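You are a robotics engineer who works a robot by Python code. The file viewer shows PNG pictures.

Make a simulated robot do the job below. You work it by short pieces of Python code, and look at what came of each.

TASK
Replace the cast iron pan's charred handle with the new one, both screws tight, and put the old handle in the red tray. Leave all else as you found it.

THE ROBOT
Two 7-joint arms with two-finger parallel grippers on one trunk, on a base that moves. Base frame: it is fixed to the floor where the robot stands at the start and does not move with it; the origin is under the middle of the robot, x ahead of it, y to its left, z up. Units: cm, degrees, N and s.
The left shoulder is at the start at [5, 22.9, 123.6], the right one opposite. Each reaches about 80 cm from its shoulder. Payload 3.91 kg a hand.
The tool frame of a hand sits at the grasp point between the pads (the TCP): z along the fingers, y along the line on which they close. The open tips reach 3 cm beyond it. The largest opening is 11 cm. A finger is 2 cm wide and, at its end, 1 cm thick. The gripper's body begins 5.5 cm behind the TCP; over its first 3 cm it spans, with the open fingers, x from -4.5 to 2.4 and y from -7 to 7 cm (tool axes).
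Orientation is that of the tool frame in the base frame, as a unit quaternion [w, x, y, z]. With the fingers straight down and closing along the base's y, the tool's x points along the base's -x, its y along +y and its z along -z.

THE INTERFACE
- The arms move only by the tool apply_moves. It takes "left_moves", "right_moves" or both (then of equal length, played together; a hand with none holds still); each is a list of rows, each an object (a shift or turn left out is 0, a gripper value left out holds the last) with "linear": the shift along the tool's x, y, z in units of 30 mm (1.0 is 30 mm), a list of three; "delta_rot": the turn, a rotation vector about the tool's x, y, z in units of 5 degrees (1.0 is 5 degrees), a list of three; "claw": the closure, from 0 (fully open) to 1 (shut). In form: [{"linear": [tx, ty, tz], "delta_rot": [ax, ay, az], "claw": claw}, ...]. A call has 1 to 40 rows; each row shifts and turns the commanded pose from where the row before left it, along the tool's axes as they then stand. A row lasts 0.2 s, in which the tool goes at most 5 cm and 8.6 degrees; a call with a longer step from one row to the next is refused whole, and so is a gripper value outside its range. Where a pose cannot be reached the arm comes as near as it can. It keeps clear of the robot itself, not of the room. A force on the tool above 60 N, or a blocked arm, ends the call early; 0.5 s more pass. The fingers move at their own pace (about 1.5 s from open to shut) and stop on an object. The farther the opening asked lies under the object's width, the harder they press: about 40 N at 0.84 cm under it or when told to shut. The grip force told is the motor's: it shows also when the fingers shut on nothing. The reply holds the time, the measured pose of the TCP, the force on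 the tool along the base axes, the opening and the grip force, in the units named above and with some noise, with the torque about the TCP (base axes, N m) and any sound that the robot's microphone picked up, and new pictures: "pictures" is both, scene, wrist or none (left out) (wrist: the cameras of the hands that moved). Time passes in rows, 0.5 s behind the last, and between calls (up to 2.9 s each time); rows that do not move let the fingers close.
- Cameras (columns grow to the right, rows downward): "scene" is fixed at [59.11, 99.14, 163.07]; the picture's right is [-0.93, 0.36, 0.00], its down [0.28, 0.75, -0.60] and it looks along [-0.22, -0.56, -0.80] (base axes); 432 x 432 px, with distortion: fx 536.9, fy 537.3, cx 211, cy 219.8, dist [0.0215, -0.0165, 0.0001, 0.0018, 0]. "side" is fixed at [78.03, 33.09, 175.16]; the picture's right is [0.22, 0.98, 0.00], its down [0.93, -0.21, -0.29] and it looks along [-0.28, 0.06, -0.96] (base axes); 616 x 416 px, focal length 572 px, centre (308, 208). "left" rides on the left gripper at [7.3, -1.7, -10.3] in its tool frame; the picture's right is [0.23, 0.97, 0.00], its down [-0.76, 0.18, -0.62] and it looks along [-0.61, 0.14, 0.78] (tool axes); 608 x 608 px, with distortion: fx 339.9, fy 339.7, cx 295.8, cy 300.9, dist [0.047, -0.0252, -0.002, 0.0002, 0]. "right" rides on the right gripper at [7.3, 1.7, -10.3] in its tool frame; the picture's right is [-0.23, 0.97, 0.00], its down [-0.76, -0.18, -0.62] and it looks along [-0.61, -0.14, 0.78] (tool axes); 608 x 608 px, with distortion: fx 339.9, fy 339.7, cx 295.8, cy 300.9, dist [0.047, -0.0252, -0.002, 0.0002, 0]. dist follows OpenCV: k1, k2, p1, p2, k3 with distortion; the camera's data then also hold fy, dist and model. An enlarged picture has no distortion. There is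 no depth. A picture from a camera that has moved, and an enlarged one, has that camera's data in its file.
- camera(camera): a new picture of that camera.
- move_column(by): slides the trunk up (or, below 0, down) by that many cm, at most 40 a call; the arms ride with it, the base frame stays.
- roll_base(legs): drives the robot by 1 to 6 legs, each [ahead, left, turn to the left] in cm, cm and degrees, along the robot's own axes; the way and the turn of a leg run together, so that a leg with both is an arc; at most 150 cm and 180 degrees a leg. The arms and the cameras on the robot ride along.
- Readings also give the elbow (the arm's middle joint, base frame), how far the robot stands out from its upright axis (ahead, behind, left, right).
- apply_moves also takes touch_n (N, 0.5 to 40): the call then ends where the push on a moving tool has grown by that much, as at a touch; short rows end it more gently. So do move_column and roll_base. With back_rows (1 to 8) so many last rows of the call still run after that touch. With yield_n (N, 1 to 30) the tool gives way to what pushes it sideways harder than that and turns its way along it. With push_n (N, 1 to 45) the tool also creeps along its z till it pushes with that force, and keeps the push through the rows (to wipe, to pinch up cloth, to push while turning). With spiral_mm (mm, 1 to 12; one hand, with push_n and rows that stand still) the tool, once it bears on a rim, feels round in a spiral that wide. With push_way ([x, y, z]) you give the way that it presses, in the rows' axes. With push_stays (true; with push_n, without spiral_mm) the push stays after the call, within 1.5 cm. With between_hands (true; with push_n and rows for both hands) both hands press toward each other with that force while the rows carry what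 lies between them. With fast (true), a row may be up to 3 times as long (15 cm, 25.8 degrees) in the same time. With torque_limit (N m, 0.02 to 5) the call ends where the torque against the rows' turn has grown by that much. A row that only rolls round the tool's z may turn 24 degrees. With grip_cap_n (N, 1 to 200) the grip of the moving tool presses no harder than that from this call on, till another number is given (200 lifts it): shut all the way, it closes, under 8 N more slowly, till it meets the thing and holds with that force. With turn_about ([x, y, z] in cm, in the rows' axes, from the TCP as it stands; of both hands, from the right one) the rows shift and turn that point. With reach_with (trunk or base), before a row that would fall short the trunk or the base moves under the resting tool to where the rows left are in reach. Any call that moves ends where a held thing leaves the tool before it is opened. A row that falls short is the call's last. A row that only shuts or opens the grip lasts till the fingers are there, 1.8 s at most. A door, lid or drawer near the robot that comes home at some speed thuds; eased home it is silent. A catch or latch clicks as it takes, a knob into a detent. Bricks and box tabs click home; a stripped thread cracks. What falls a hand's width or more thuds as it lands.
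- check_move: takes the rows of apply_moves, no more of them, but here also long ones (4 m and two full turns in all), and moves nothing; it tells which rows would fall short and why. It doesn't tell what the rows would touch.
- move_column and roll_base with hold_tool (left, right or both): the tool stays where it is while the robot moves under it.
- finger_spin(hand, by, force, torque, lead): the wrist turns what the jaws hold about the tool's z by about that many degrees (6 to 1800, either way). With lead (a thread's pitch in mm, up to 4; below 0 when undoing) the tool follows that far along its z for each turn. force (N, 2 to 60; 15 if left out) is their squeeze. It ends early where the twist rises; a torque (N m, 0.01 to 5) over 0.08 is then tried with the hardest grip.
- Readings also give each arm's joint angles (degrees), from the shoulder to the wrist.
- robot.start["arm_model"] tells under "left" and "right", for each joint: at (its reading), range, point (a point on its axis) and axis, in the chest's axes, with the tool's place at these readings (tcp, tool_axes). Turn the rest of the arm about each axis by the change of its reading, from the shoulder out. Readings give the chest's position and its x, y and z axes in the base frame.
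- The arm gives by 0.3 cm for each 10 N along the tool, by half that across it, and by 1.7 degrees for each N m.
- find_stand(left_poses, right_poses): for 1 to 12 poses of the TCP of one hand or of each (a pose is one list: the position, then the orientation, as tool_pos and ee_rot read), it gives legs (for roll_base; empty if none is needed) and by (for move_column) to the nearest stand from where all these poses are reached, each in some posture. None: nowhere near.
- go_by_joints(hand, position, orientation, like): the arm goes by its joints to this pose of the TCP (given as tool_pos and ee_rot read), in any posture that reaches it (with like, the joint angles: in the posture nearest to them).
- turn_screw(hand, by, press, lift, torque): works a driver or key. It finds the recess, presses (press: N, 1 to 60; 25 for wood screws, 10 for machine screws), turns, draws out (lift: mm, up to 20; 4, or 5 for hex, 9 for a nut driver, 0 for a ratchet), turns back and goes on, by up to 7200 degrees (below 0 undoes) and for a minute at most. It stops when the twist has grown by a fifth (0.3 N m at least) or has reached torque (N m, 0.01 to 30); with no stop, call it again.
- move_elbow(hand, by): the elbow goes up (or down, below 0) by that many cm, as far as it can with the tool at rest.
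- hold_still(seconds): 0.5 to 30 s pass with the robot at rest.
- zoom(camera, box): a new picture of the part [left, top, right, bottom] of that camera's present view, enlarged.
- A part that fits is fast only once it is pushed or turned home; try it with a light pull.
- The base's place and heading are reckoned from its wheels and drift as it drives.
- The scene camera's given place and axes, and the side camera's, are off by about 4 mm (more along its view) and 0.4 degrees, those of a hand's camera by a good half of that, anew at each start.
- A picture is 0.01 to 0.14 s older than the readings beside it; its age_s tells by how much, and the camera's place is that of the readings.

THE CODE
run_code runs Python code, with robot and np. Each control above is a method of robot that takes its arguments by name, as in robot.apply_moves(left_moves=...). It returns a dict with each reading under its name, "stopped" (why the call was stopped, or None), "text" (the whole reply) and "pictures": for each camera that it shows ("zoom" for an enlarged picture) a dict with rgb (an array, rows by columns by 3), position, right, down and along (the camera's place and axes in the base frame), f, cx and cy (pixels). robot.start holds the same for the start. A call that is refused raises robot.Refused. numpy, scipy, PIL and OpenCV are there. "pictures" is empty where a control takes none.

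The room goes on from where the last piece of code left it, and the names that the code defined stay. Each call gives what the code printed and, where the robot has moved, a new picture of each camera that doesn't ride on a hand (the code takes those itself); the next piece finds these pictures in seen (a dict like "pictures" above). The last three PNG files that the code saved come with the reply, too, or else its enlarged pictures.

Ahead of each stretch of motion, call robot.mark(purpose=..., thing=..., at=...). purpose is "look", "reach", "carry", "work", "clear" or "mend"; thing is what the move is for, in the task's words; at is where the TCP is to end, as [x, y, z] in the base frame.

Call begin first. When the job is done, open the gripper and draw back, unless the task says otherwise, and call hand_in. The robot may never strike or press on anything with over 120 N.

Request:
begin()

```text
The code runs in /workdir/runs/start0.
t: 0.0
left_tool_pos: [31.9, 48.07, 100.99]
left_ee_rot: [0.0, 0.0, 1.0, 0.0]
left_wrist_force: [-0.3, -0.6, -0.6]
left_moment: [-0.02, 0.01, 0.0]
left_opening: 11.0
left_grip_force: 0.0
left_joint angles: [-42.2, 76.9, 43.0, 113.1, 81.1, -93.8, 13.9]
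left_elbow: [2.19, 53.29, 118.48]
right_tool_pos: [40.8, 8.12, 98.11]
right_ee_rot: [-0.001, 0.0, 1.0, 0.0]
right_wrist_force: [0.2, 0.7, 0.8]
right_moment: [-0.01, 0.0, 0.0]
right_opening: 11.0
right_grip_force: 0.0
right_joint angles: [96.0, -1.6, -108.7, 84.5, -81.9, 71.9, -96.1]
right_elbow: [35.89, -20.14, 126.26]
trunk travel left (down, up): [-45.6, 4.7]
robot x, y, heading: [0.1, -0.01, -0.3]
stands out: [45.4, 29.5, 59.4, 29.5]
chest position: [0.08, -0.02, 123.62]
chest axes: [[1.0, 0.0, 0.0], [0.0, 1.0, 0.0], [0.0, 0.0, 1.0]]
at 0 s; pictures: scene, side
```

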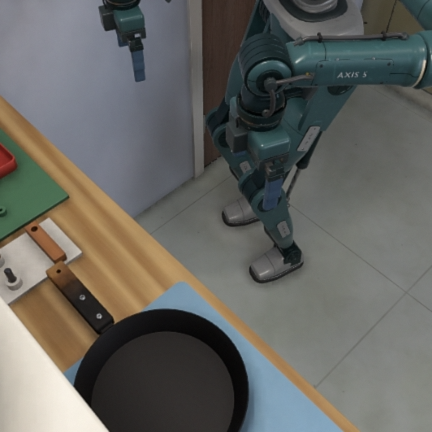

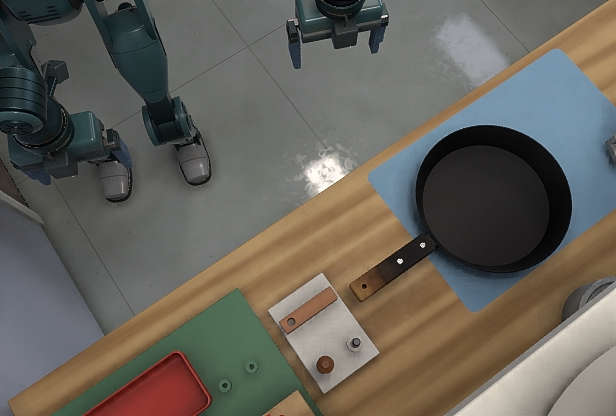

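```python
from PIL import Image
print(robot.start.keys())
print(robot.start["arm_model"])
def sv(p,n): Image.fromarray(p['rgb']).save(n)
r=robot.zoom(camera="side",box=[250,250,410,410]); sv(r['pictures']['zoom'],'a.png'); print(r['text'])
print({k:v for k,v in r['pictures']['zoom'].items() if k!='rgb'}, r['pictures']['zoom']['rgb'].shape)
r=robot.zoom(camera="side",box=[340,210,450,320]); sv(r['pictures']['zoom'],'b.png')
r=robot.zoom(camera="scene",box=[0,200,140,340]); sv(r['pictures']['zoom'],'c.png')
```

```text
dict_keys(['stopped', 'text', 't', 'left_tool_pos', 'left_ee_rot', 'left_wrist_force', 'left_moment', 'left_opening', 'left_grip_force', 'left_joint angles', 'left_elbow', 'right_tool_pos', 'right_ee_rot', 'right_wrist_force', 'right_moment', 'right_opening', 'right_grip_force', 'right_joint angles', 'right_elbow', 'trunk travel left (down, up)', 'robot x, y, heading', 'stands out', 'chest position', 'chest axes', 'pictures', 'arm_model'])
{'left': {'at': [-42.25, 76.9, 43.02, 113.13, 81.08, -93.81, 13.91], 'range': [[-66.0, 170.0], [-23.0, 147.0], [-147.0, 147.0], [2.0, 144.0], [-164.0, 164.0], [-115.0, 115.0], [-172.0, 172.0]], 'point': [[5.0, 16.46, 0.0], [5.0, 22.9, 0.0], [3.58, 31.96, -1.56], [2.25, 53.4, -5.2], [12.05, 53.01, -4.87], [31.8, 48.1, -3.52], [31.8, 48.1, -9.02]], 'axis': [[0.0, -1.0, 0.0], [0.7402, 0.0, -0.6724], [0.1523, -0.974, 0.1677], [0.0262, -0.1657, -0.9858], [-0.9684, 0.2405, -0.0662], [-0.241, -0.9705, -0.0006], [0.0001, -0.0006, 1.0]], 'slides': [False, False, False, False, False, False, False], 'tcp': [31.8, 48.11, -22.52], 'tool_axes': [[-1.0, 0.0006, 0.0001], [0.0006, 1.0, 0.0006], [-0.0001, 0.0006, -1.0]]}, 'right': {'at': [95.98, -1.62, -108.71, 84.53, -81.87, 71.91, -96.13], 'range': [[-66.0, 170.0], [-23.0, 147.0], [-147.0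, 147.0], [2.0, 144.0], [-164.0, 164.0], [-115.0, 115.0], [-172.0, 172.0]], 'point': [[5.0, -16.46, 0.0], [5.0, -22.9, 0.0], [14.25, -22.64, 0.97], [35.83, -20.13, 2.58], [38.79, -11.18, -0.13], [40.86, 8.1, -6.46], [40.86, 8.1, -11.96]], 'axis': [[0.0, -1.0, 0.0], [0.1041, 0.0, -0.9946], [0.9942, 0.0283, 0.1041], [-0.1077, 0.3207, 0.941], [0.1016, 0.9451, -0.3105], [-0.9943, 0.1069, 0.0001], [-0.0001, 0.0001, -1.0]], 'slides': [False, False, False, False, False, False, False], 'tcp': [40.86, 8.1, -25.46], 'tool_axes': [[-1.0, 0.0, 0.0001], [0.0, 1.0, 0.0001], [-0.0001, 0.0001, -1.0]]}}
2.60 times; it has an f, cx and cy of its own
{'position': array([ 78.03,  33.09, 175.16]), 'right': array([0.2203, 0.9754, 0.    ]), 'down': array([ 0.9329, -0.2106, -0.2921]), 'along': array([-0.2849,  0.0643, -0.9564]), 'f': 1485.8, 'cx': 250.8, 'cy': -109.2, 'age_s': 0.032} (416, 616, 3)
at 0 s; pictures: a.png, b.png, c.png
```

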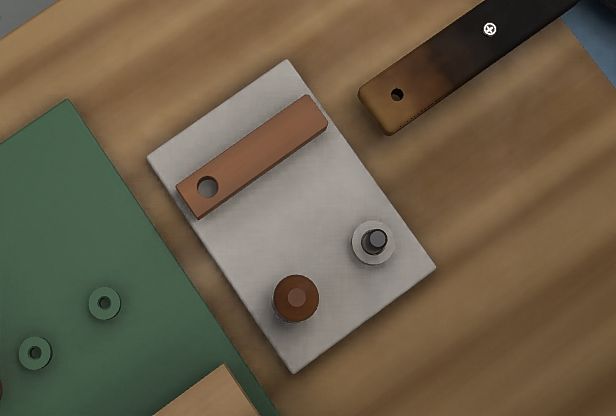

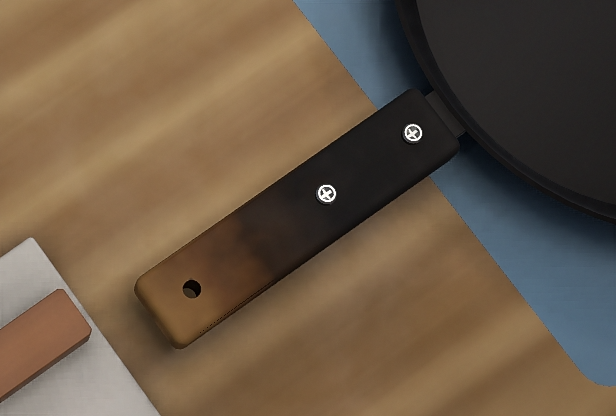

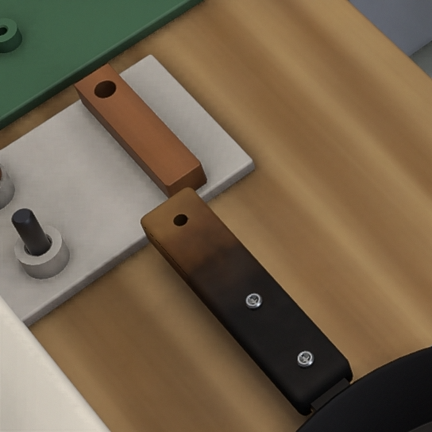

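```python
r=robot.zoom(camera="side",box=[60,280,340,416]); sv(r['pictures']['zoom'],'a.png')
r=robot.camera(camera="left"); sv(r['pictures']['left'],'b.png'); print({k:v for k,v in r['pictures']['left'].items() if k!='rgb'})
r=robot.camera(camera="right"); sv(r['pictures']['right'],'c.png'); print({k:v for k,v in r['pictures']['right'].items() if k!='rgb'})
print({k:{a:b for a,b in v.items() if a!='rgb'} for k,v in robot.start['pictures'].items()})
```

```text
{'position': array([ 24.56,  46.47, 111.3 ]), 'right': array([-2.251e-01,  9.744e-01,  7.000e-04]), 'down': array([0.7625, 0.1756, 0.6228]), 'along': array([ 0.6066,  0.1407, -0.7824]), 'f': 339.9, 'cx': 295.8, 'cy': 300.9, 'fy': 339.7, 'dist': array([ 0.047 , -0.0252, -0.002 ,  0.0002,  0.    ]), 'model': 'radial', 'age_s': 0.046}
{'position': array([ 33.53,   9.76, 108.44]), 'right': array([2.268e-01, 9.739e-01, 2.000e-04]), 'down': array([ 0.7614, -0.1774,  0.6235]), 'along': array([ 0.6073, -0.1413, -0.7818]), 'f': 339.9, 'cx': 295.8, 'cy': 300.9, 'fy': 339.7, 'dist': array([ 0.047 , -0.0252, -0.002 ,  0.0002,  0.    ]), 'model': 'radial', 'age_s': 0.032}
{'scene': {'position': array([ 59.11,  99.14, 163.07]), 'right': array([-0.934 ,  0.3573,  0.    ]), 'down': array([ 0.285 ,  0.7451, -0.603 ]), 'along': array([-0.2154, -0.5632, -0.7978]), 'f': 536.9, 'cx': 211.0, 'cy': 219.8, 'fy': 537.3, 'dist': array([ 0.0215, -0.0165,  0.0001,  0.0018,  0.    ]), 'model': 'radial', 'age_s': 0.042}, 'right': {'position': array([ 33.53,   9.76, 108.44]), 'right': array([2.268e-01, 9.739e-01, 2.000e-04]), 'down': array([ 0.7614, -0.1774,  0.6235]), 'along': array([ 0.6073, -0.1413, -0.7818]), 'f': 339.9, 'cx': 295.8, 'cy': 300.9, 'fy': 339.7, 'dist': array([ 0.047 , -0.0252, -0.002 ,  0.0002,  0.    ]), 'model': 'radial',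 'age_s': 0.032}, 'left': {'position': array([ 24.56,  46.47, 111.3 ]), 'right': array([-2.251e-01,  9.744e-01,  7.000e-04]), 'down': array([0.7625, 0.1756, 0.6228]), 'along': array([ 0.6066,  0.1407, -0.7824]), 'f': 339.9, 'cx': 295.8, 'cy': 300.9, 'fy': 339.7, 'dist': array([ 0.047 , -0.0252, -0.002 ,  0.0002,  0.    ]), 'model': 'radial', 'age_s': 0.046}, 'side': {'position': array([ 78.03,  33.09, 175.16]), 'right': array([0.2203, 0.9754, 0.    ]), 'down': array([ 0.9329, -0.2106, -0.2921]), 'along': array([-0.2849,  0.0643, -0.9564]), 'f': 571.5, 'cx': 308.0, 'cy': 208.0, 'age_s': 0.032}}
at 0 s; pictures: a.png, b.png, c.png
```

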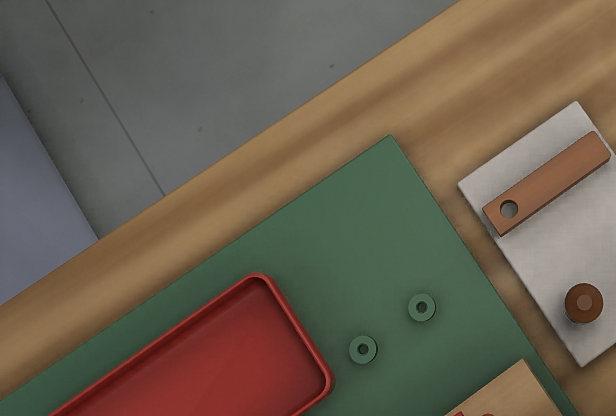

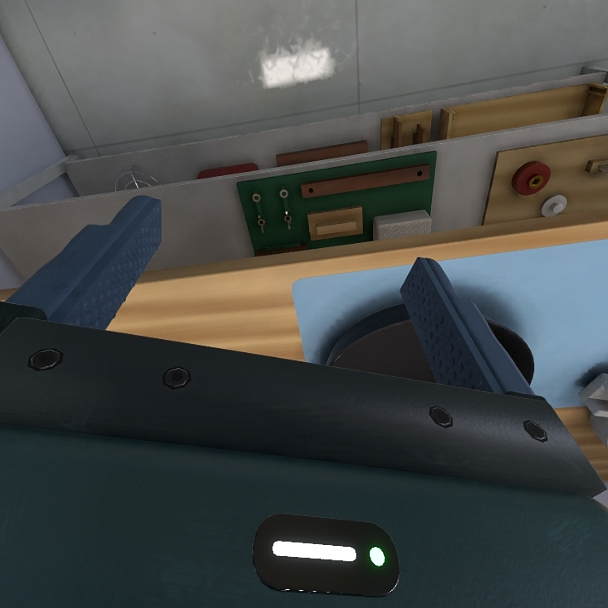

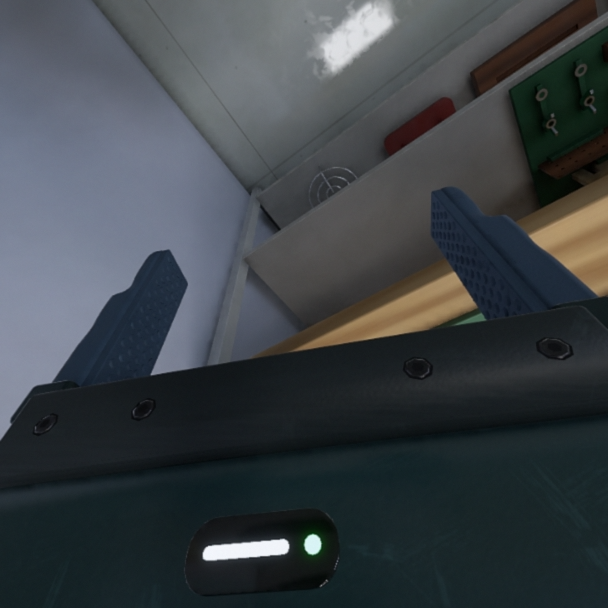

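```python
import cv2
from scipy.spatial.transform import Rotation as Rot
np.set_printoptions(precision=3,suppress=True)
def ray(p,u,v):
    fx=p['f']; fy=p.get('fy',fx)
    if 'dist' in p and p['dist'] is not None:
        K=np.array([[fx,0,p['cx']],[0,fy,p['cy']],[0,0,1.]])
        x,y=cv2.undistortPoints(np.array([[[u,v]]],float),K,np.array(p['dist'],float))[0,0]
    else: x,y=(u-p['cx'])/fx,(v-p['cy'])/fy
    d=x*np.array(p['right'])+y*np.array(p['down'])+np.array(p['along'])
    return np.array(p['position'],float),d/np.linalg.norm(d)
def tri(*obs):
    A=np.zeros((3,3));b=np.zeros(3);rs=[ray(*o) for o in obs]
    for o,d in rs:
        M=np.eye(3)-np.outer(d,d);A+=M;b+=M@o
    X=np.linalg.solve(A,b)
    return X,[round(float(np.linalg.norm(np.cross(X-o,d))),3) for o,d in rs]
def onz(p,u,v,z):
    o,d=ray(p,u,v); return o+d*(z-o[2])/d[2]
def proj(p,X):
    v=np.array(X,float)-p['position']; x=v@p['right']/(v@p['along']); y=v@p['down']/(v@p['along'])
    if 'dist' in p and p['dist'] is not None:
        k1,k2,p1,p2,k3=p['dist']; r2=x*x+y*y; s=1+k1*r2+k2*r2**2+k3*r2**3
        x,y=x*s+2*p1*x*y+p2*(r2+2*x*x),y*s+p1*(r2+2*y*y)+2*p2*x*y
    return np.array([p['f']*x+p['cx'],p.get('fy',p['f'])*y+p['cy']])
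def zm(cam,box,n=None):
    p=robot.zoom(camera=cam,box=[float(b) for b in box])['pictures']['zoom']
    if n: sv(p,n)
    return p
A=zm('side',[250,250,410,410]);B=zm('side',[340,210,450,320]);C=zm('scene',[0,200,140,340])
print('s1',tri((B,413,132),(C,305,358)))
print('s2',tri((B,327,193),(C,254,300)))
print('hole',tri((B,192,289),(C,181,220)))
print('barhole',tri((A,207,187),(C,105,89)))
print('blacktop',tri((A,377,238),(C,22,215)))
print('white corner',tri((A,288,59),(C,254,163)))
print('white corner2',tri((A,147,157),(C,151,55)))
print('green ring',tri((A,104,303),(C,3,33)))
S=robot.start['pictures']['side'];Sc=robot.start['pictures']['scene']
print('blue corner',tri((S,368,176),(Sc,183,281)))
print('green corner',tri((S,238,288),(Sc,69,196)))
zm('side',[300,320,380,400],'a.png');zm('scene',[0,240,72,312],'b.png');zm('side',[230,350,330,416],'c.png')
```

```text
s1 (array([61.581, 55.824, 85.387]), [0.16, 0.16])
s2 (array([63.307, 51.545, 85.389]), [0.143, 0.143])
hole (array([65.96 , 45.018, 85.079]), [0.152, 0.152])
barhole (array([68.595, 32.551, 82.657]), [0.181, 0.181])
blacktop (array([73.991, 41.731, 85.309]), [0.194, 0.194])
white corner (array([61.526, 39.342, 80.362]), [0.148, 0.148])
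white corner2 (array([65.714, 29.237, 80.606]), [0.169, 0.169])
green ring (array([73.911, 24.979, 81.521]), [0.208, 0.208])
blue corner (array([46.143, 51.243, 79.588]), [0.036, 0.036])
green corner (array([60.986, 25.097, 80.486]), [0.169, 0.169])
at 0 s; pictures: a.png, b.png, c.png
```

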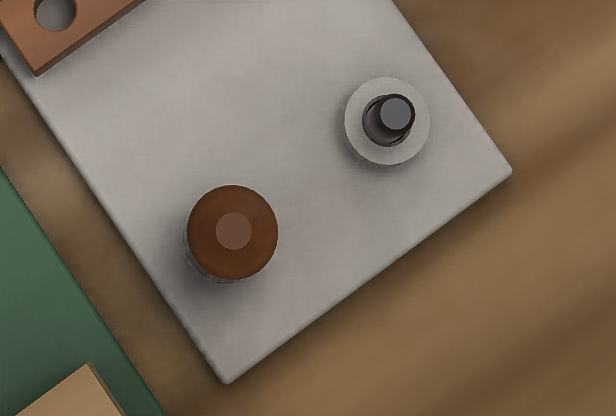

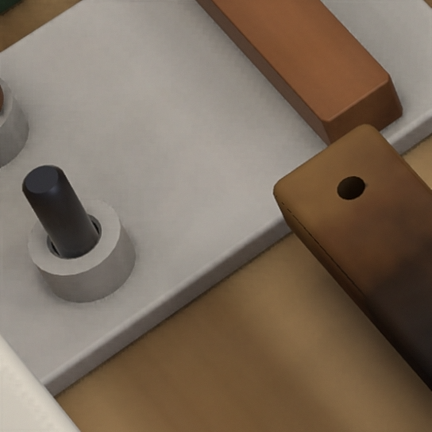

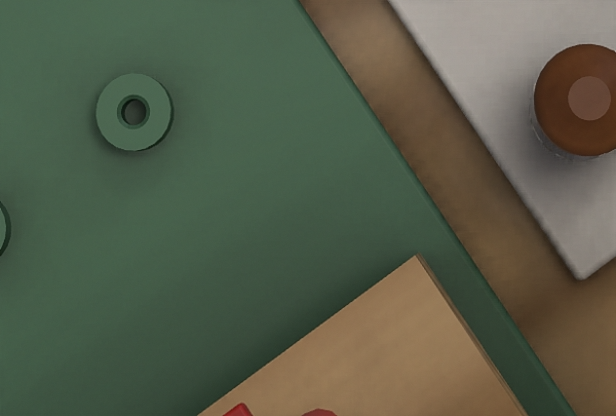

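```python
e1=onz(S,10,405,79.3);e2=onz(S,610,6,79.3);print(e1,e2,np.degrees(np.arctan2(*(e2-e1)[[1,0]]))-90)
th=np.radians(22);U=np.array([np.cos(th),np.sin(th),0]);V=np.array([-np.sin(th),np.cos(th),0]);Z=np.array([0,0,1.])
def uv(X): return np.array([X@U,X@V,X[2]])
def W(u,v,z): return u*U+v*V+z*Z
print(uv(e1),uv(e2))
def plane(p,a,b):
    o,d1=ray(p,*a);_,d2=ray(p,*b);n=np.cross(d1,d2);n/=np.linalg.norm(n);return n,n@o
n1,c1=plane(S,(447,416),(616,285));n2,c2=plane(Sc,(0,297),(108,431))
d=np.cross(n1,n2);print(uv(d/np.linalg.norm(d)))
X=np.linalg.solve(np.array([n1,n2,V]),[c1,c2,40]);print(uv(X))
for nm,px,z in [('ring1',(252,367),81.3),('ring2',(225,386),81.3),('tray c1',(180,350),82),('tray c2',(213,402),82),('tray',(85,416),82),('block',(298,390),84),('panC',(494,199),85),('panrim',(572,200),85),('brown',(325,365),86)]:
    print(nm,uv(onz(S,*px,z)))
zm('side',[416,216,616,416],'a.png');zm('scene',[0,100,200,300],'b.png');zm('side',[0,0,616,416],'c.png')
```

```text
[ 70.939 -13.784  79.3  ] [ 22.05  106.592  79.3  ] 22.103829445230275
[ 60.61  -39.355  79.3  ] [60.374 90.571 79.3  ]
[-0.008  0.999  0.047]
[ 90.895  40.    139.692]
ring1 [77.762 -4.497 81.3  ]
ring2 [77.757 -9.544 81.3  ]
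tray c1 [ 69.141 -12.409  82.   ]
tray c2 [ 78.749 -12.246  82.   ]
tray [ 69.293 -29.46   82.   ]
block [84.77  -0.419 84.   ]
panC [78.393 43.357 85.   ]
panrim [85.887 53.863 85.   ]
brown [84.127  4.989 86.   ]
at 0 s; pictures: a.png, b.png, c.png
```

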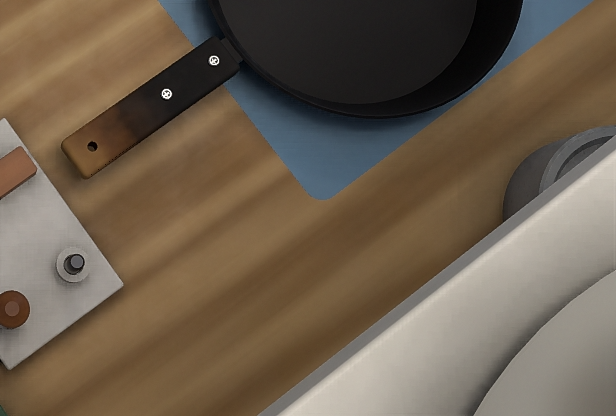

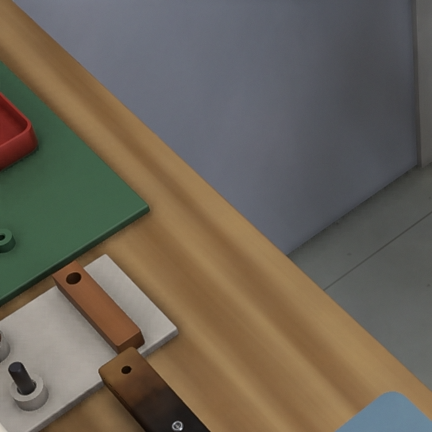

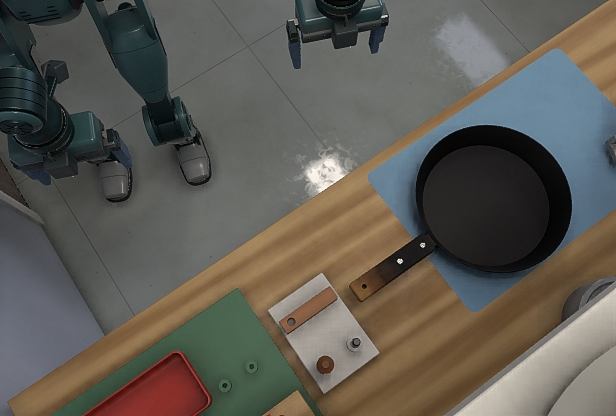

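```python
print('wall',uv(onz(S,42,225,0)),uv(onz(S,105,335,0)),uv(onz(Sc,135,218,0)),uv(onz(Sc,195,178,0)))
print('feet',onz(S,117,203,0),onz(S,198,186,0), 'back thing',uv(onz(Sc,420,100,0)))
L0=robot.start['pictures']['left']
print('moka',uv(tri((S,608,145),(L0,585,395))[0]))
def Rdown(yaw):
    # yaw in the bench frame: 0 -> tool x = -U, tool y = +V
    return Rot.from_euler('z',np.degrees(th)+yaw,degrees=True)*Rot.from_quat([0,1,0,0])
def q_of(R): x,y,z,w=R.as_quat(); return [w,x,y,z]
def R_of(q): return Rot.from_quat([q[1],q[2],q[3],q[0]])
ps=[list(W(*p))+q_of(Rdown(y)) for p,y in [((78,28.7,88),0),((78,28.7,102),0),((88,-6,95),0),((88,-6,108),0),((74,-22,84),90),((78,-9,85),0)]]
r=robot.find_stand(right_poses=[[float(a) for a in p] for p in ps]);print(r)
```

```text
wall [ -2.705 -40.727   0.   ] [ 38.827 -40.849   0.   ] [ 28.657 -40.86    0.   ] [ -1.686 -40.38    0.   ]
feet [ 10.693 -14.627   0.   ] [10.718 11.716  0.   ] back thing [-108.107   -5.738    0.   ]
moka [82.191 64.987 84.726]
{'stopped': None, 'text': 'legs: [[15.0, 22.5, 0.0], [0.0, 0.0, 60.0]]\nby: 0.0', 'legs': [[15.0, 22.5, 0.0], [0.0, 0.0, 60.0]], 'by': 0.0, 'pictures': {}}
at 0 s; pictures: scene, side
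```

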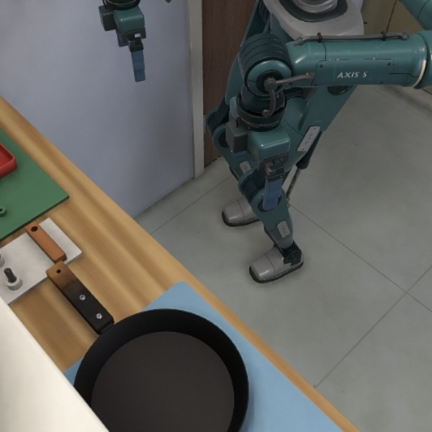

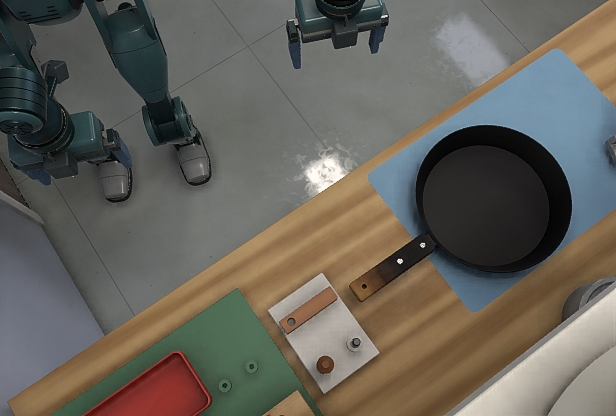

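```python
def ony(p,u,v,y):
    o,d=ray(p,u,v); return o+d*(y-o[1])/d[1]
for px,y in [((265,5),0),((265,5),-8),((206,122),-15),((240,60),-15),((252,15),-15)]: print(px,ony(Sc,*px,y))
for px,y in [((165,60),14),((135,75),12),((105,35),8),((168,95),14)]: print(px,ony(S,*px,y))
zm('scene',[160,0,432,290],'a.png');zm('side',[0,0,300,220],'b.png')
```

```text
(265, 5) [ 8.325  0.    96.017]
(265, 5) [ 4.227 -8.    90.607]
(206, 122) [ 17.086 -15.     51.203]
(240, 60) [  6.871 -15.     70.764]
(252, 15) [  4.139 -15.     83.844]
(165, 60) [-10.635  14.     40.892]
(135, 75) [12.114 12.    72.185]
(105, 35) [ 3.874  8.    75.453]
(168, 95) [ 2.916 14.    46.176]
at 0 s; pictures: a.png, b.png
```

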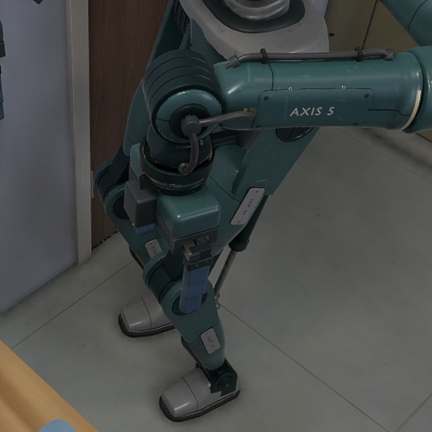

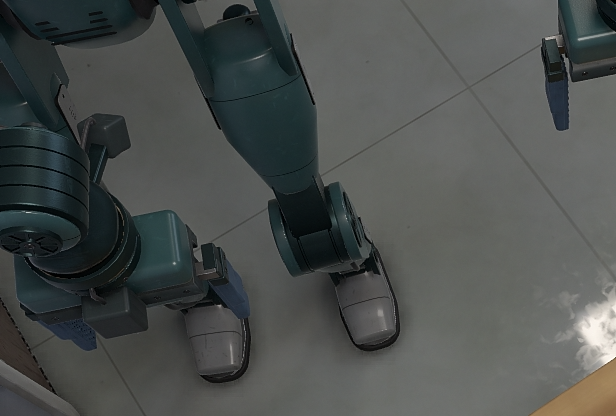

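```python
robot.mark(purpose="reach",thing="screwdriver",at=[float(a) for a in W(66.3,35.4,98.1)])
r=robot.roll_base(legs=[[28.2,19.2,37.3]]);print(r['text']);st=r
print(uv(np.array(r['right_tool_pos'])))
R1=robot.camera(camera='right')['pictures']['right'];sv(R1,'a.png')
```

```text
t: 2.1
left_tool_pos: [16.42, 84.35, 100.95]
left_ee_rot: [0.0, -0.321, 0.947, -0.001]
left_wrist_force: [0.8, -0.2, -0.4]
left_moment: [-0.03, -0.07, 0.0]
left_opening: 11.0
left_grip_force: 0.0
left_joint angles: [-42.2, 76.8, 43.0, 113.1, 81.1, -93.8, 13.8]
left_elbow: [-10.23, 70.34, 118.33]
right_tool_pos: [48.02, 58.1, 98.13]
right_ee_rot: [-0.001, -0.322, 0.947, -0.002]
right_wrist_force: [-0.1, 0.3, -0.4]
right_moment: [-0.05, -0.01, -0.05]
right_opening: 11.0
right_grip_force: 0.1
right_joint angles: [96.0, -1.7, -108.7, 84.4, -81.8, 72.0, -96.2]
right_elbow: [61.2, 32.36, 126.28]
trunk travel left (down, up): [-45.6, 4.7]
robot x, y, heading: [20.92, 26.36, 37.5]
stands out: [45.4, 29.5, 59.5, 29.5]
chest position: [20.52, 26.92, 123.57]
chest axes: [[0.7937, 0.6083, -0.0009], [-0.6083, 0.7937, -0.0014], [-0.0001, 0.0016, 1.0]]
[66.288 35.881 98.13 ]
at 2 s; pictures: scene, side, a.png
```

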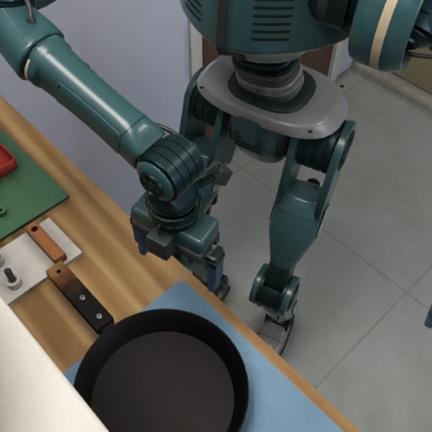

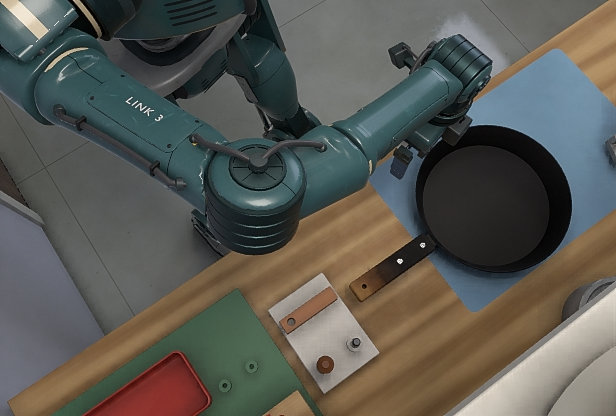

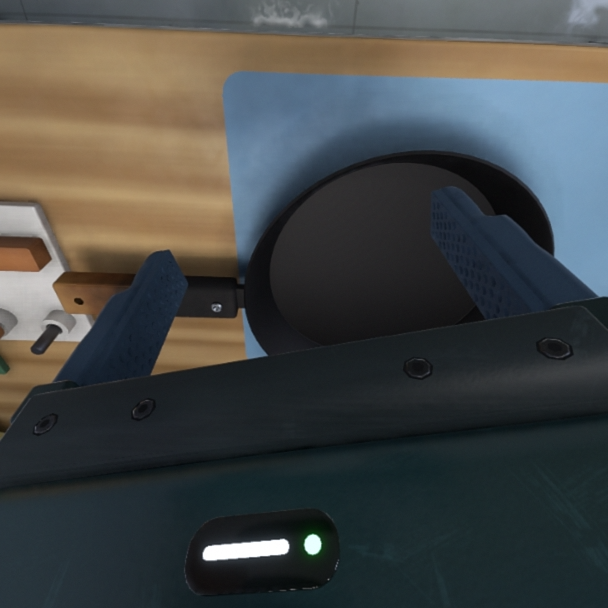

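```python
r=robot.camera(camera='right');print(r.keys(),r['text'])
Z1=zm('right',[170,260,270,340],'a.png');Z1b=zm('right',[40,250,140,330],'b.png')
def pose(hand='right',s=None):
    s=s or st
    return np.array(s[hand+'_tool_pos'],float),R_of(s[hand+'_ee_rot'])
def rows_for(p0,R0,pts,claws=None):
    rows=[];p,R=p0,R0
    for i,(p1,R1_) in enumerate(pts):
        row={'linear':[float(a) for a in R.inv().apply(p1-p)/3],'delta_rot':[float(a) for a in (R.inv()*R1_).as_rotvec(degrees=True)/5]}
        if claws is not None and claws[i] is not None: row['claw']=float(claws[i])
        rows.append(row);p,R=p1,R1_
    return rows
def path(p0,R0,wps,step=3.5,dstep=7.5,blend=2.5):
    # polyline with rounded corners, resampled evenly
    P=[p0]+[np.array(w[0],float) for w in wps];Rs=[R0]+[w[1] for w in wps]
    dense=[];cum=[];t=0
    for i in range(len(P)-1):
        rv=(Rs[i].inv()*Rs[i+1]).as_rotvec()
        L=max(np.linalg.norm(P[i+1]-P[i])/step,np.degrees(np.linalg.norm(rv))/dstep,1e-6)
        dense.append((t,L,P[i],P[i+1],Rs[i],rv));t+=L
    def at(s):
        s=min(max(s,0),t)
        for t0,L,a,b,Ra,rv in dense:
            if s<=t0+L+1e-9:
                f=(s-t0)/L;return a+f*(b-a),Ra*Rot.from_rotvec(rv*f)
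    n=max(1,int(np.ceil(t)));out=[]
    for k in range(1,n+1):
        s=t*k/n;w=min(blend/step,s,t-s)
        out.append((np.mean([at(s+x*w)[0] for x in np.linspace(-1,1,7)],0),at(s)[1]))
    return out
def show(hand='right'):
    p,R=pose(hand);e=(R*Rdown(0).inv()).as_rotvec(degrees=True);zz=R.apply([0,0,1]);xx=R.apply([-1,0,0])
    print('t',st['t'],'stop',st['stopped'],'| uvz',uv(p),'yaw %.1f'%np.degrees(np.arctan2(xx@V,xx@U)),'lean',np.degrees(uv(zz)[:2]).round(2),'F',uv(np.array(st[hand+'_wrist_force'])).round(1),'M',st[hand+'_moment'],'open',st[hand+'_opening'],'grip',st[hand+'_grip_force'],'J',st[hand+'_joint angles'],'elb',uv(np.array(st[hand+'_elbow'])).round(0))
def go(wps,hand='right',opening=None,step=3.5,dstep=7.5,blend=2.5,check=False,**kw):
    global st
    p0,R0=pose(hand);pts=path(p0,R0,wps,step,dstep,blend)
    cl=None if opening is None else [1-opening/11]*len(pts)
    rows=rows_for(p0,R0,pts,cl)
    if check:
        print(len(rows),robot.check_move(**{hand+'_moves':rows})['text']);return
    st=robot.apply_moves(**{hand+'_moves':rows},**kw);show(hand);return st
def mark(pu,thing,at): robot.mark(purpose=pu,thing=thing,at=[float(a) for a in at])
def cam(n=None,c='right'):
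    p=robot.camera(camera=c)['pictures'][c]
    if n: sv(p,n)
    return p
go([(W(70,20,103),Rdown(8))],check=True)
go([(W(76,0,108),Rdown(0))],check=True)
```

```text
dict_keys(['stopped', 'text', 'taken', 'pictures']) taken
5 every row is in reach
11 every row is in reach
at 2 s; pictures: scene, side, a.png, b.png
```

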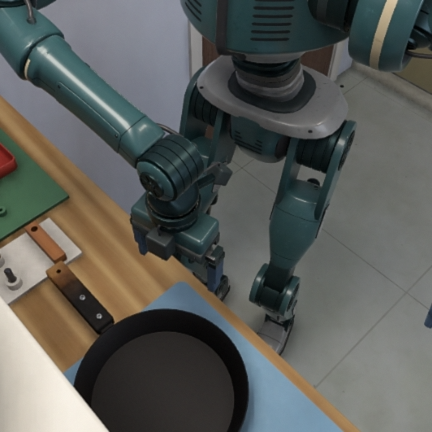

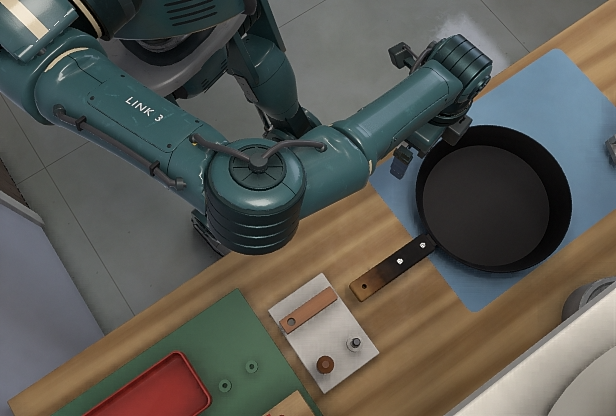

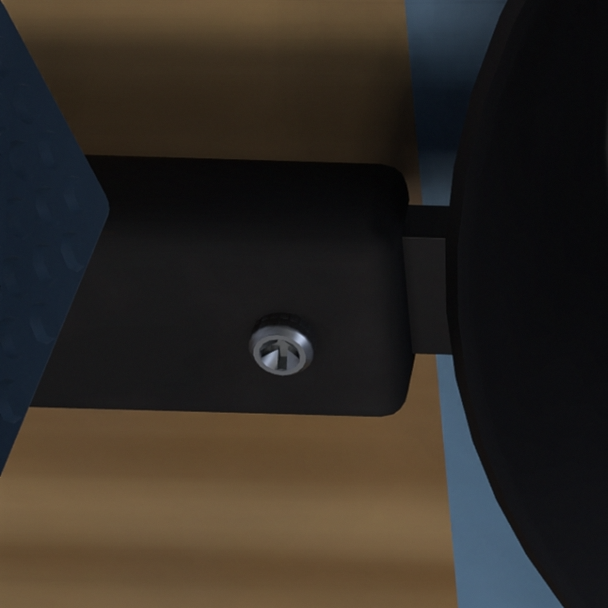

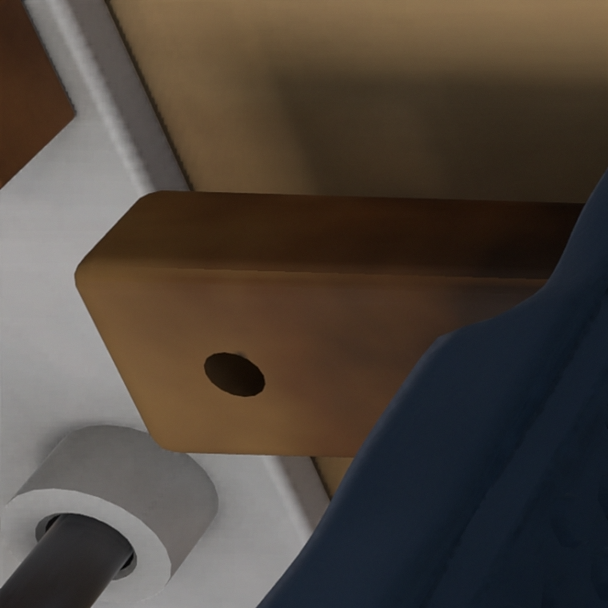

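```python
mark('reach','screwdriver',W(74,0,107))
go([(W(69,23,101),Rdown(10))])
R2=cam('a.png')
def zat(p,X,half,n=None,c='right'):
    u,v=proj(p,X);return zm(c,[u-half,v-half,u+half,v+half],n)
Z2=zat(R2,W(78,26.4,85.3),50,'b.png')
go([(W(74,0,107),Rdown(0))])
R3=cam('c.png')
```

```text
t 3.5 stop None | uvz [ 68.697  22.731 101.02 ] yaw 10.0 lean [-0.1   0.13] F [-0.9  0.8  0.6] M [-0.01, 0.01, 0.06] open 11.0 grip 0.0 J [102.0, 22.7, -110.2, 107.5, -83.6, 72.0, -92.7] elb [ 70.  -6. 129.]
t 5.9 stop None | uvz [ 74.116   0.103 107.07 ] yaw -0.3 lean [0.25 0.07] F [0.7 0.1 0. ] M [0.01, 0.0, 0.01] open 11.0 grip 0.0 J [115.0, 65.3, -114.5, 119.1, -82.1, 83.5, -113.2] elb [ 60. -27. 129.]
at 6 s; pictures: scene, side, a.png, b.png, c.png
```

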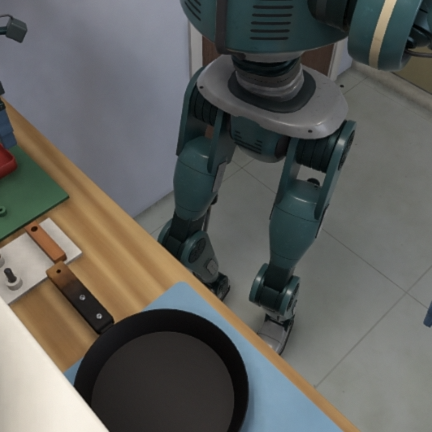

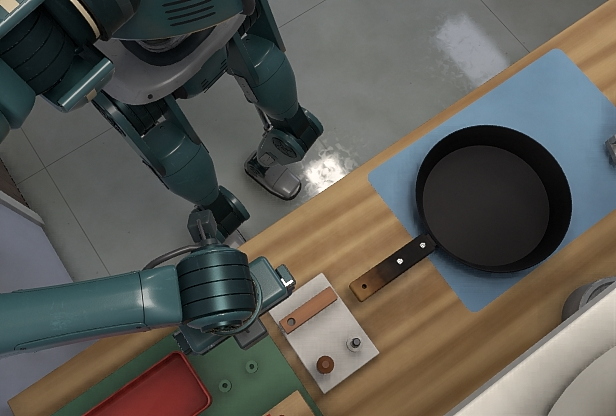

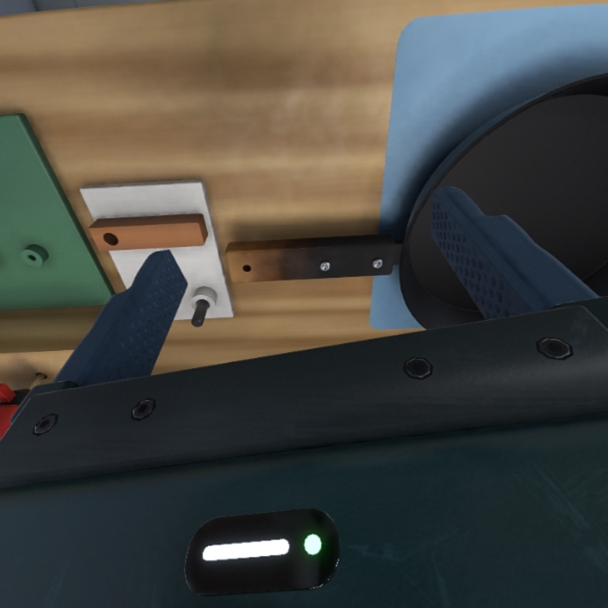

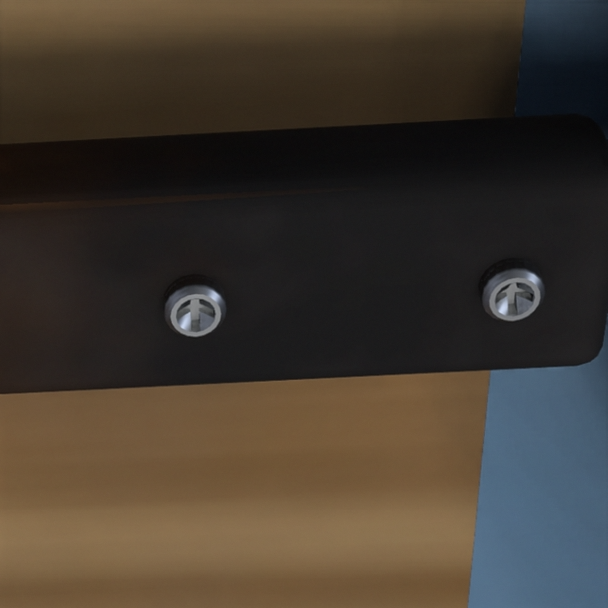

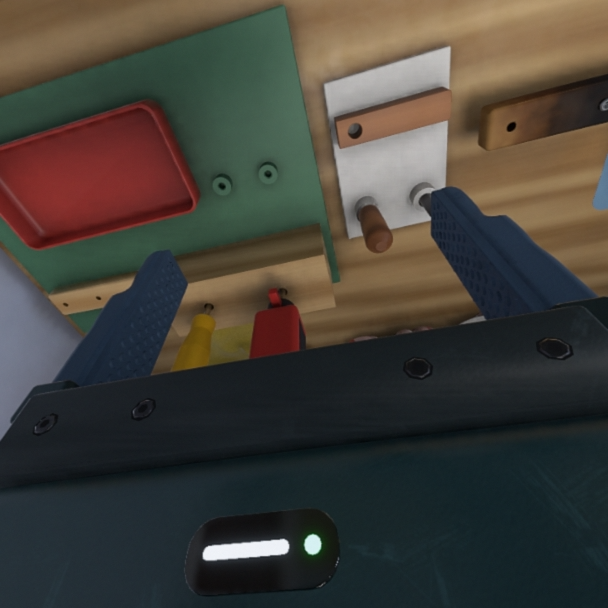

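```python
Z3=zm('right',[160,210,350,400],'a.png');Z3b=zm('right',[30,220,200,390],'b.png');Z3c=zm('right',[230,270,330,370],'c.png')
Z3r=zm('right',[195,130,295,230]);Z3t=zm('right',[0,70,220,290])
print(uv(tri((Z1,279,355),(Z2,514,299))[0]),tri((Z1,279,355),(Z2,514,299))[1])
```

```text
[77.834 29.406 85.854] [0.085, 0.085]
at 6 s; pictures: a.png, b.png, c.png
```

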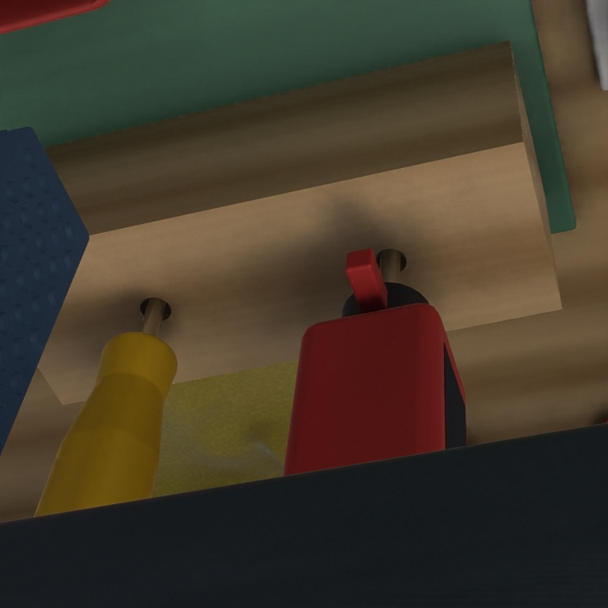

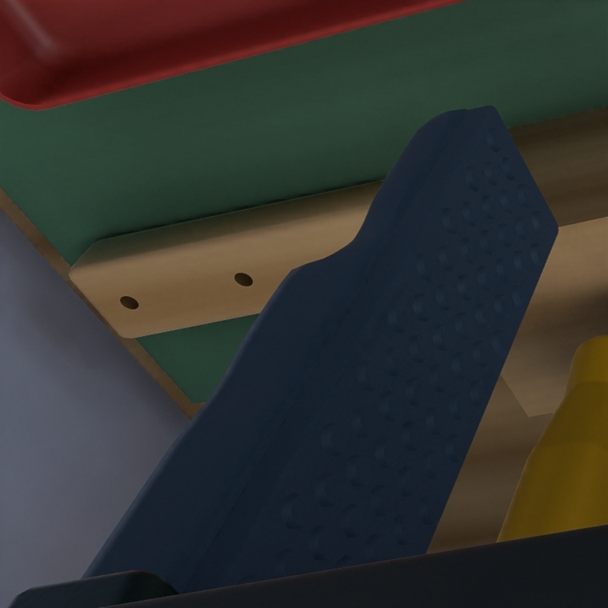

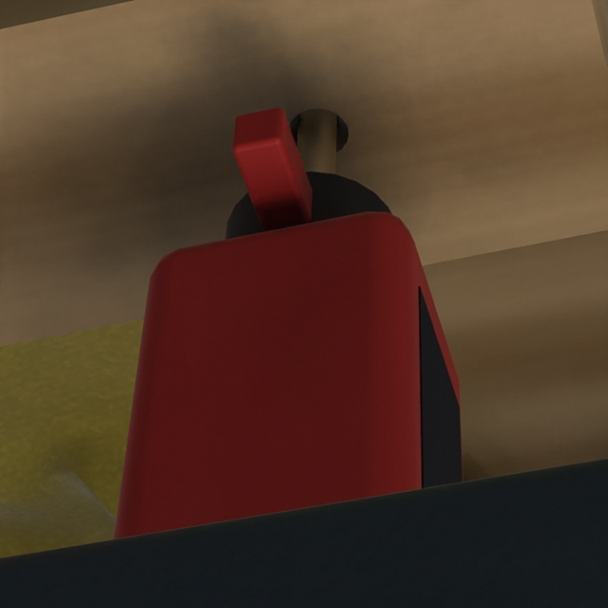

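```python
def onu(p,a,b,u):
    o,d=ray(p,a,b); return uv(o+d*(u-o@U)/(d@U))
def onv(p,a,b,v):
    o,d=ray(p,a,b); return uv(o+d*(v-o@V)/(d@V))
def oz(p,a,b,z): return uv(onz(p,a,b,z))
def T(*o):
    X,e=tri(*o);return uv(X),e
print('ring1',T((R2,32,257),(R3,268,174)))
print('mat corner',T((R2,21,115),(R3,284,6)))
print('hang hole',T((R2,247,268),(R3,511.5,127),(Z1b,235,374)))
print('bar hole',T((R2,110.5,239),(R3,355,130.5)))
b=oz(Z3,511,42,80.6);print('rack bottom',b);t=onu(Z3,523,143,b[0]);print('rack top',t,oz(Z3,562,309,t[2]),oz(Z3,63,404,t[2]))
h=oz(Z3c,319,131,t[2]);print('hole',h,'yellow',oz(Z3,155,309,t[2]))
print('bar end',onv(Z3c,258,143,h[1]),onv(Z3c,260,112,h[1]),onv(Z3c,285,200,h[1]))
for px in [(152,280),(400,225),(120,538),(410,488)]: print(onu(Z3c,*px,h[0]-1.7))
print('new holes',oz(Z3b,129,302,82.4),oz(Z3b,243,279,82.4),oz(Z3b,70,272,82.2),oz(Z3b,125,337,82.2))
print('s2',oz(Z2,196,315,85.85),oz(Z2,513,299,85.85))
sv(Z3r,'a.png');zm('side',[215,376,295,416],'b.png')
```

```text
ring1 (array([77.504, -3.658, 82.267]), [0.036, 0.036])
mat corner (array([65.637,  1.084, 80.784]), [0.029, 0.029])
hang hole (array([77.729, 17.81 , 85.594]), [0.082, 0.06, 0.134])
bar hole (array([75.385,  5.3  , 83.249]), [0.014, 0.014])
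rack bottom [84.879  0.416 80.6  ]
rack top [84.879  0.389 87.655] [91.917  0.501 87.655] [ 92.162 -18.758  87.655]
hole [88.416 -4.843 87.655] yellow [ 88.563 -13.525  87.655]
bar end [85.203 -4.843 92.06 ] [85.176 -4.843 91.297] [86.716 -4.843 91.651]
[86.716 -6.945 93.035]
[86.716 -2.949 92.802]
[86.716 -6.894 98.368]
[86.716 -2.825 98.326]
new holes [ 87.767 -34.182  82.4  ] [ 87.78  -29.455  82.4  ] [ 86.145 -35.574  82.2  ] [ 89.366 -35.638  82.2  ]
s2 [77.759 24.76  85.85 ] [77.739 29.355 85.85 ]
at 6 s; pictures: a.png, b.png
```

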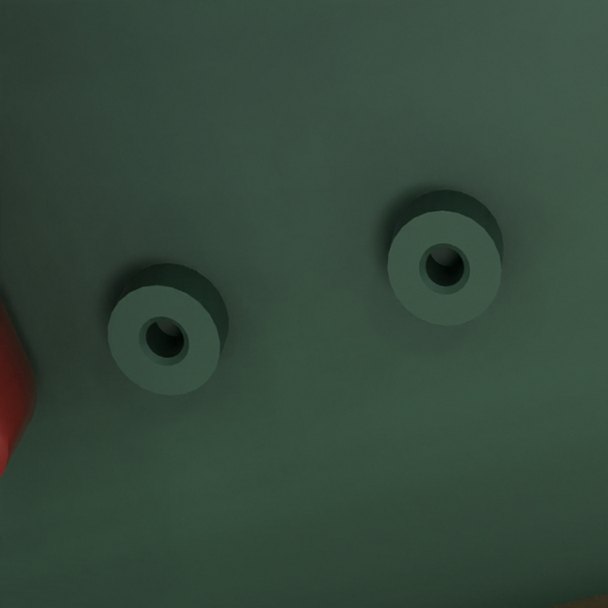

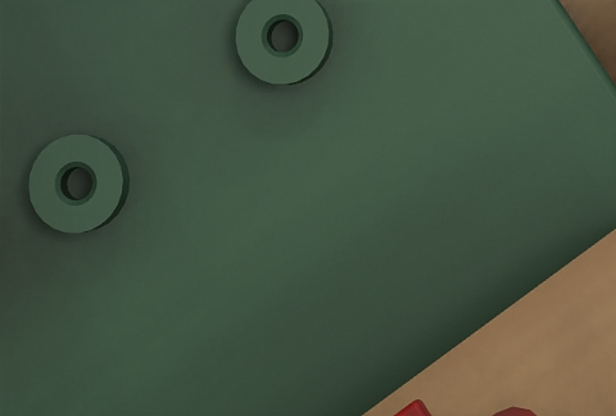

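```python
mark('reach','screwdriver',W(81,-4.5,113))
go([(W(81,-4.5,113),Rdown(0))],opening=9)
R4=cam('a.png')
Z4=zat(R4,W(88.4,-4.8,98),90,'b.png')
Z4b=zat(R4,W(88,-28,82),70,'c.png')
Z4r=zat(R4,W(77.5,-6.2,82.2),45)
```

```text
t 7.0 stop None | uvz [ 80.949  -4.34  112.96 ] yaw 0.4 lean [-0.23  0.04] F [-0.8  0.7  0.4] M [0.02, 0.0, 0.01] open 8.99 grip 0.0 J [120.3, 63.7, -113.4, 100.8, -76.3, 91.8, -130.3] elb [ 60. -26. 131.]
at 7 s; pictures: scene, side, a.png, b.png, c.png
```

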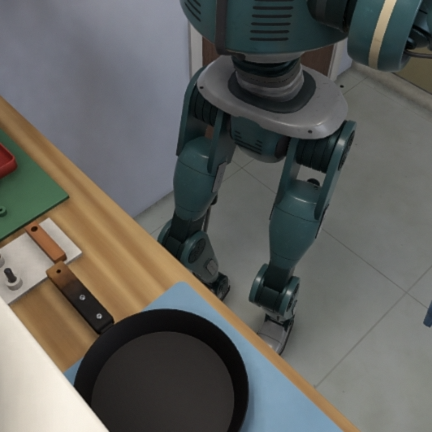

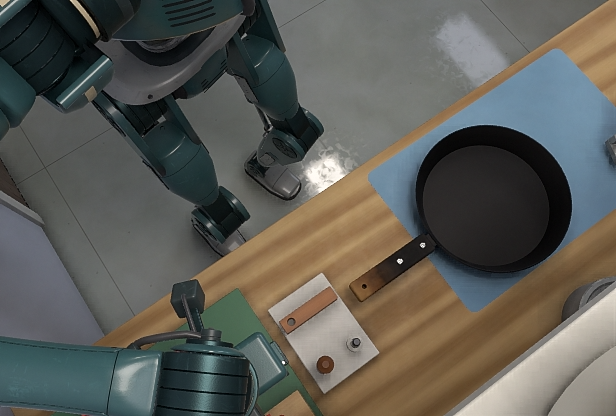

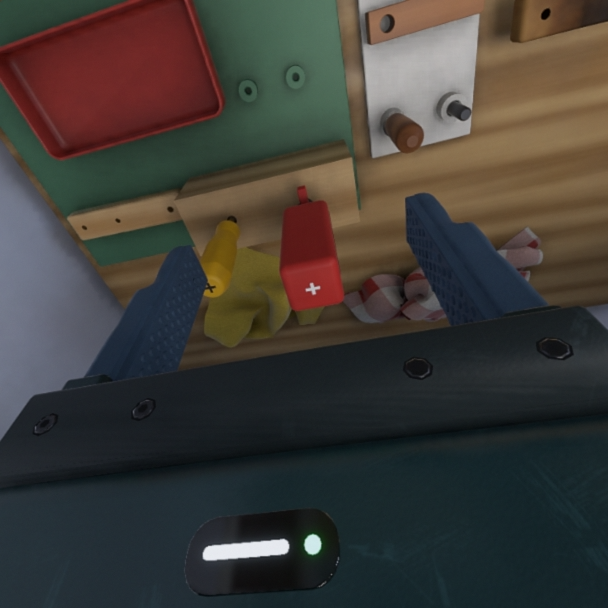

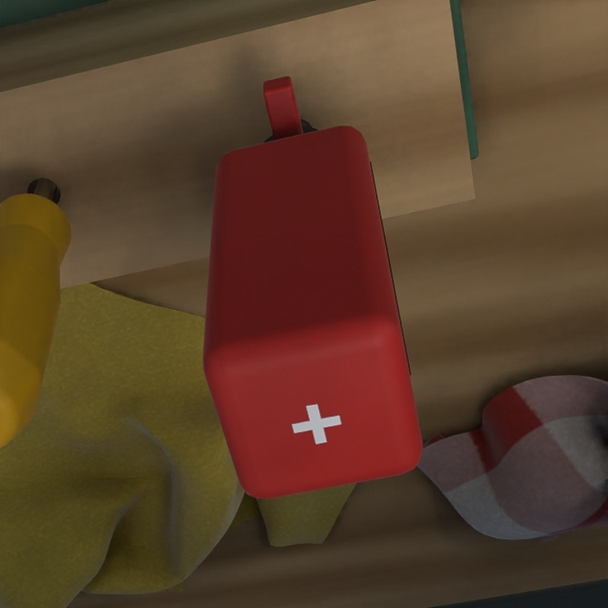

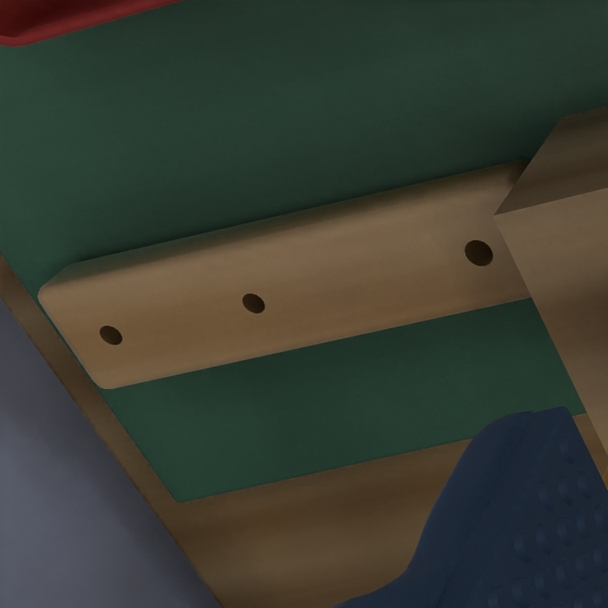

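```python
print('bar end top',T((Z3c,258,143),(Z4,278,91)))
print('rack corner',T((Z3,562,309),(Z4,474,199)))
print('yellow hole',T((Z3,155,309),(Z4,44,190)))
print('new holes',T((Z3b,129,302),(Z4b,111,335)),T((Z3b,243,279),(Z4b,253.5,303)))
print('cross',onu(Z4,316.5,424,88.4))
zt=onu(Z4,316.5,424,88.4)[2]
for px in [(204,360),(396,320),(424,468),(247,500)]: print(oz(Z4,*px,zt-0.2))
print('pad',onv(Z4,371,160,-2.7),onv(Z4,410,375,-2.7),onv(Z3c,419,287,-2.7),onv(Z3c,460,405,-2.7))
print('yellow top',onu(R4,210,287,88.5))
sv(Z4r,'a.png');zat(R4,W(86,-4.8,92),25,'b.png')
```

```text
bar end top (array([85.004, -4.722, 92.369]), [0.048, 0.048])
rack corner (array([91.519,  0.556, 88.15 ]), [0.038, 0.038])
yellow hole (array([ 87.939, -13.049,  88.528]), [0.033, 0.033])
new holes (array([ 87.166, -33.104,  83.422]), [0.029, 0.029]) (array([ 87.156, -28.478,  83.462]), [0.032, 0.032])
cross [ 88.4    -4.702 103.219]
[ 86.384  -6.712 103.019]
[ 86.306  -2.63  103.019]
[ 90.295  -2.587 103.019]
[ 90.334  -6.702 103.019]
pad [ 70.487  -2.7   130.374] [ 70.015  -2.7   128.597] [86.888 -2.7   94.122] [89.823 -2.7   93.754]
yellow top [ 88.5   -13.374 100.257]
at 7 s; pictures: a.png, b.png
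```

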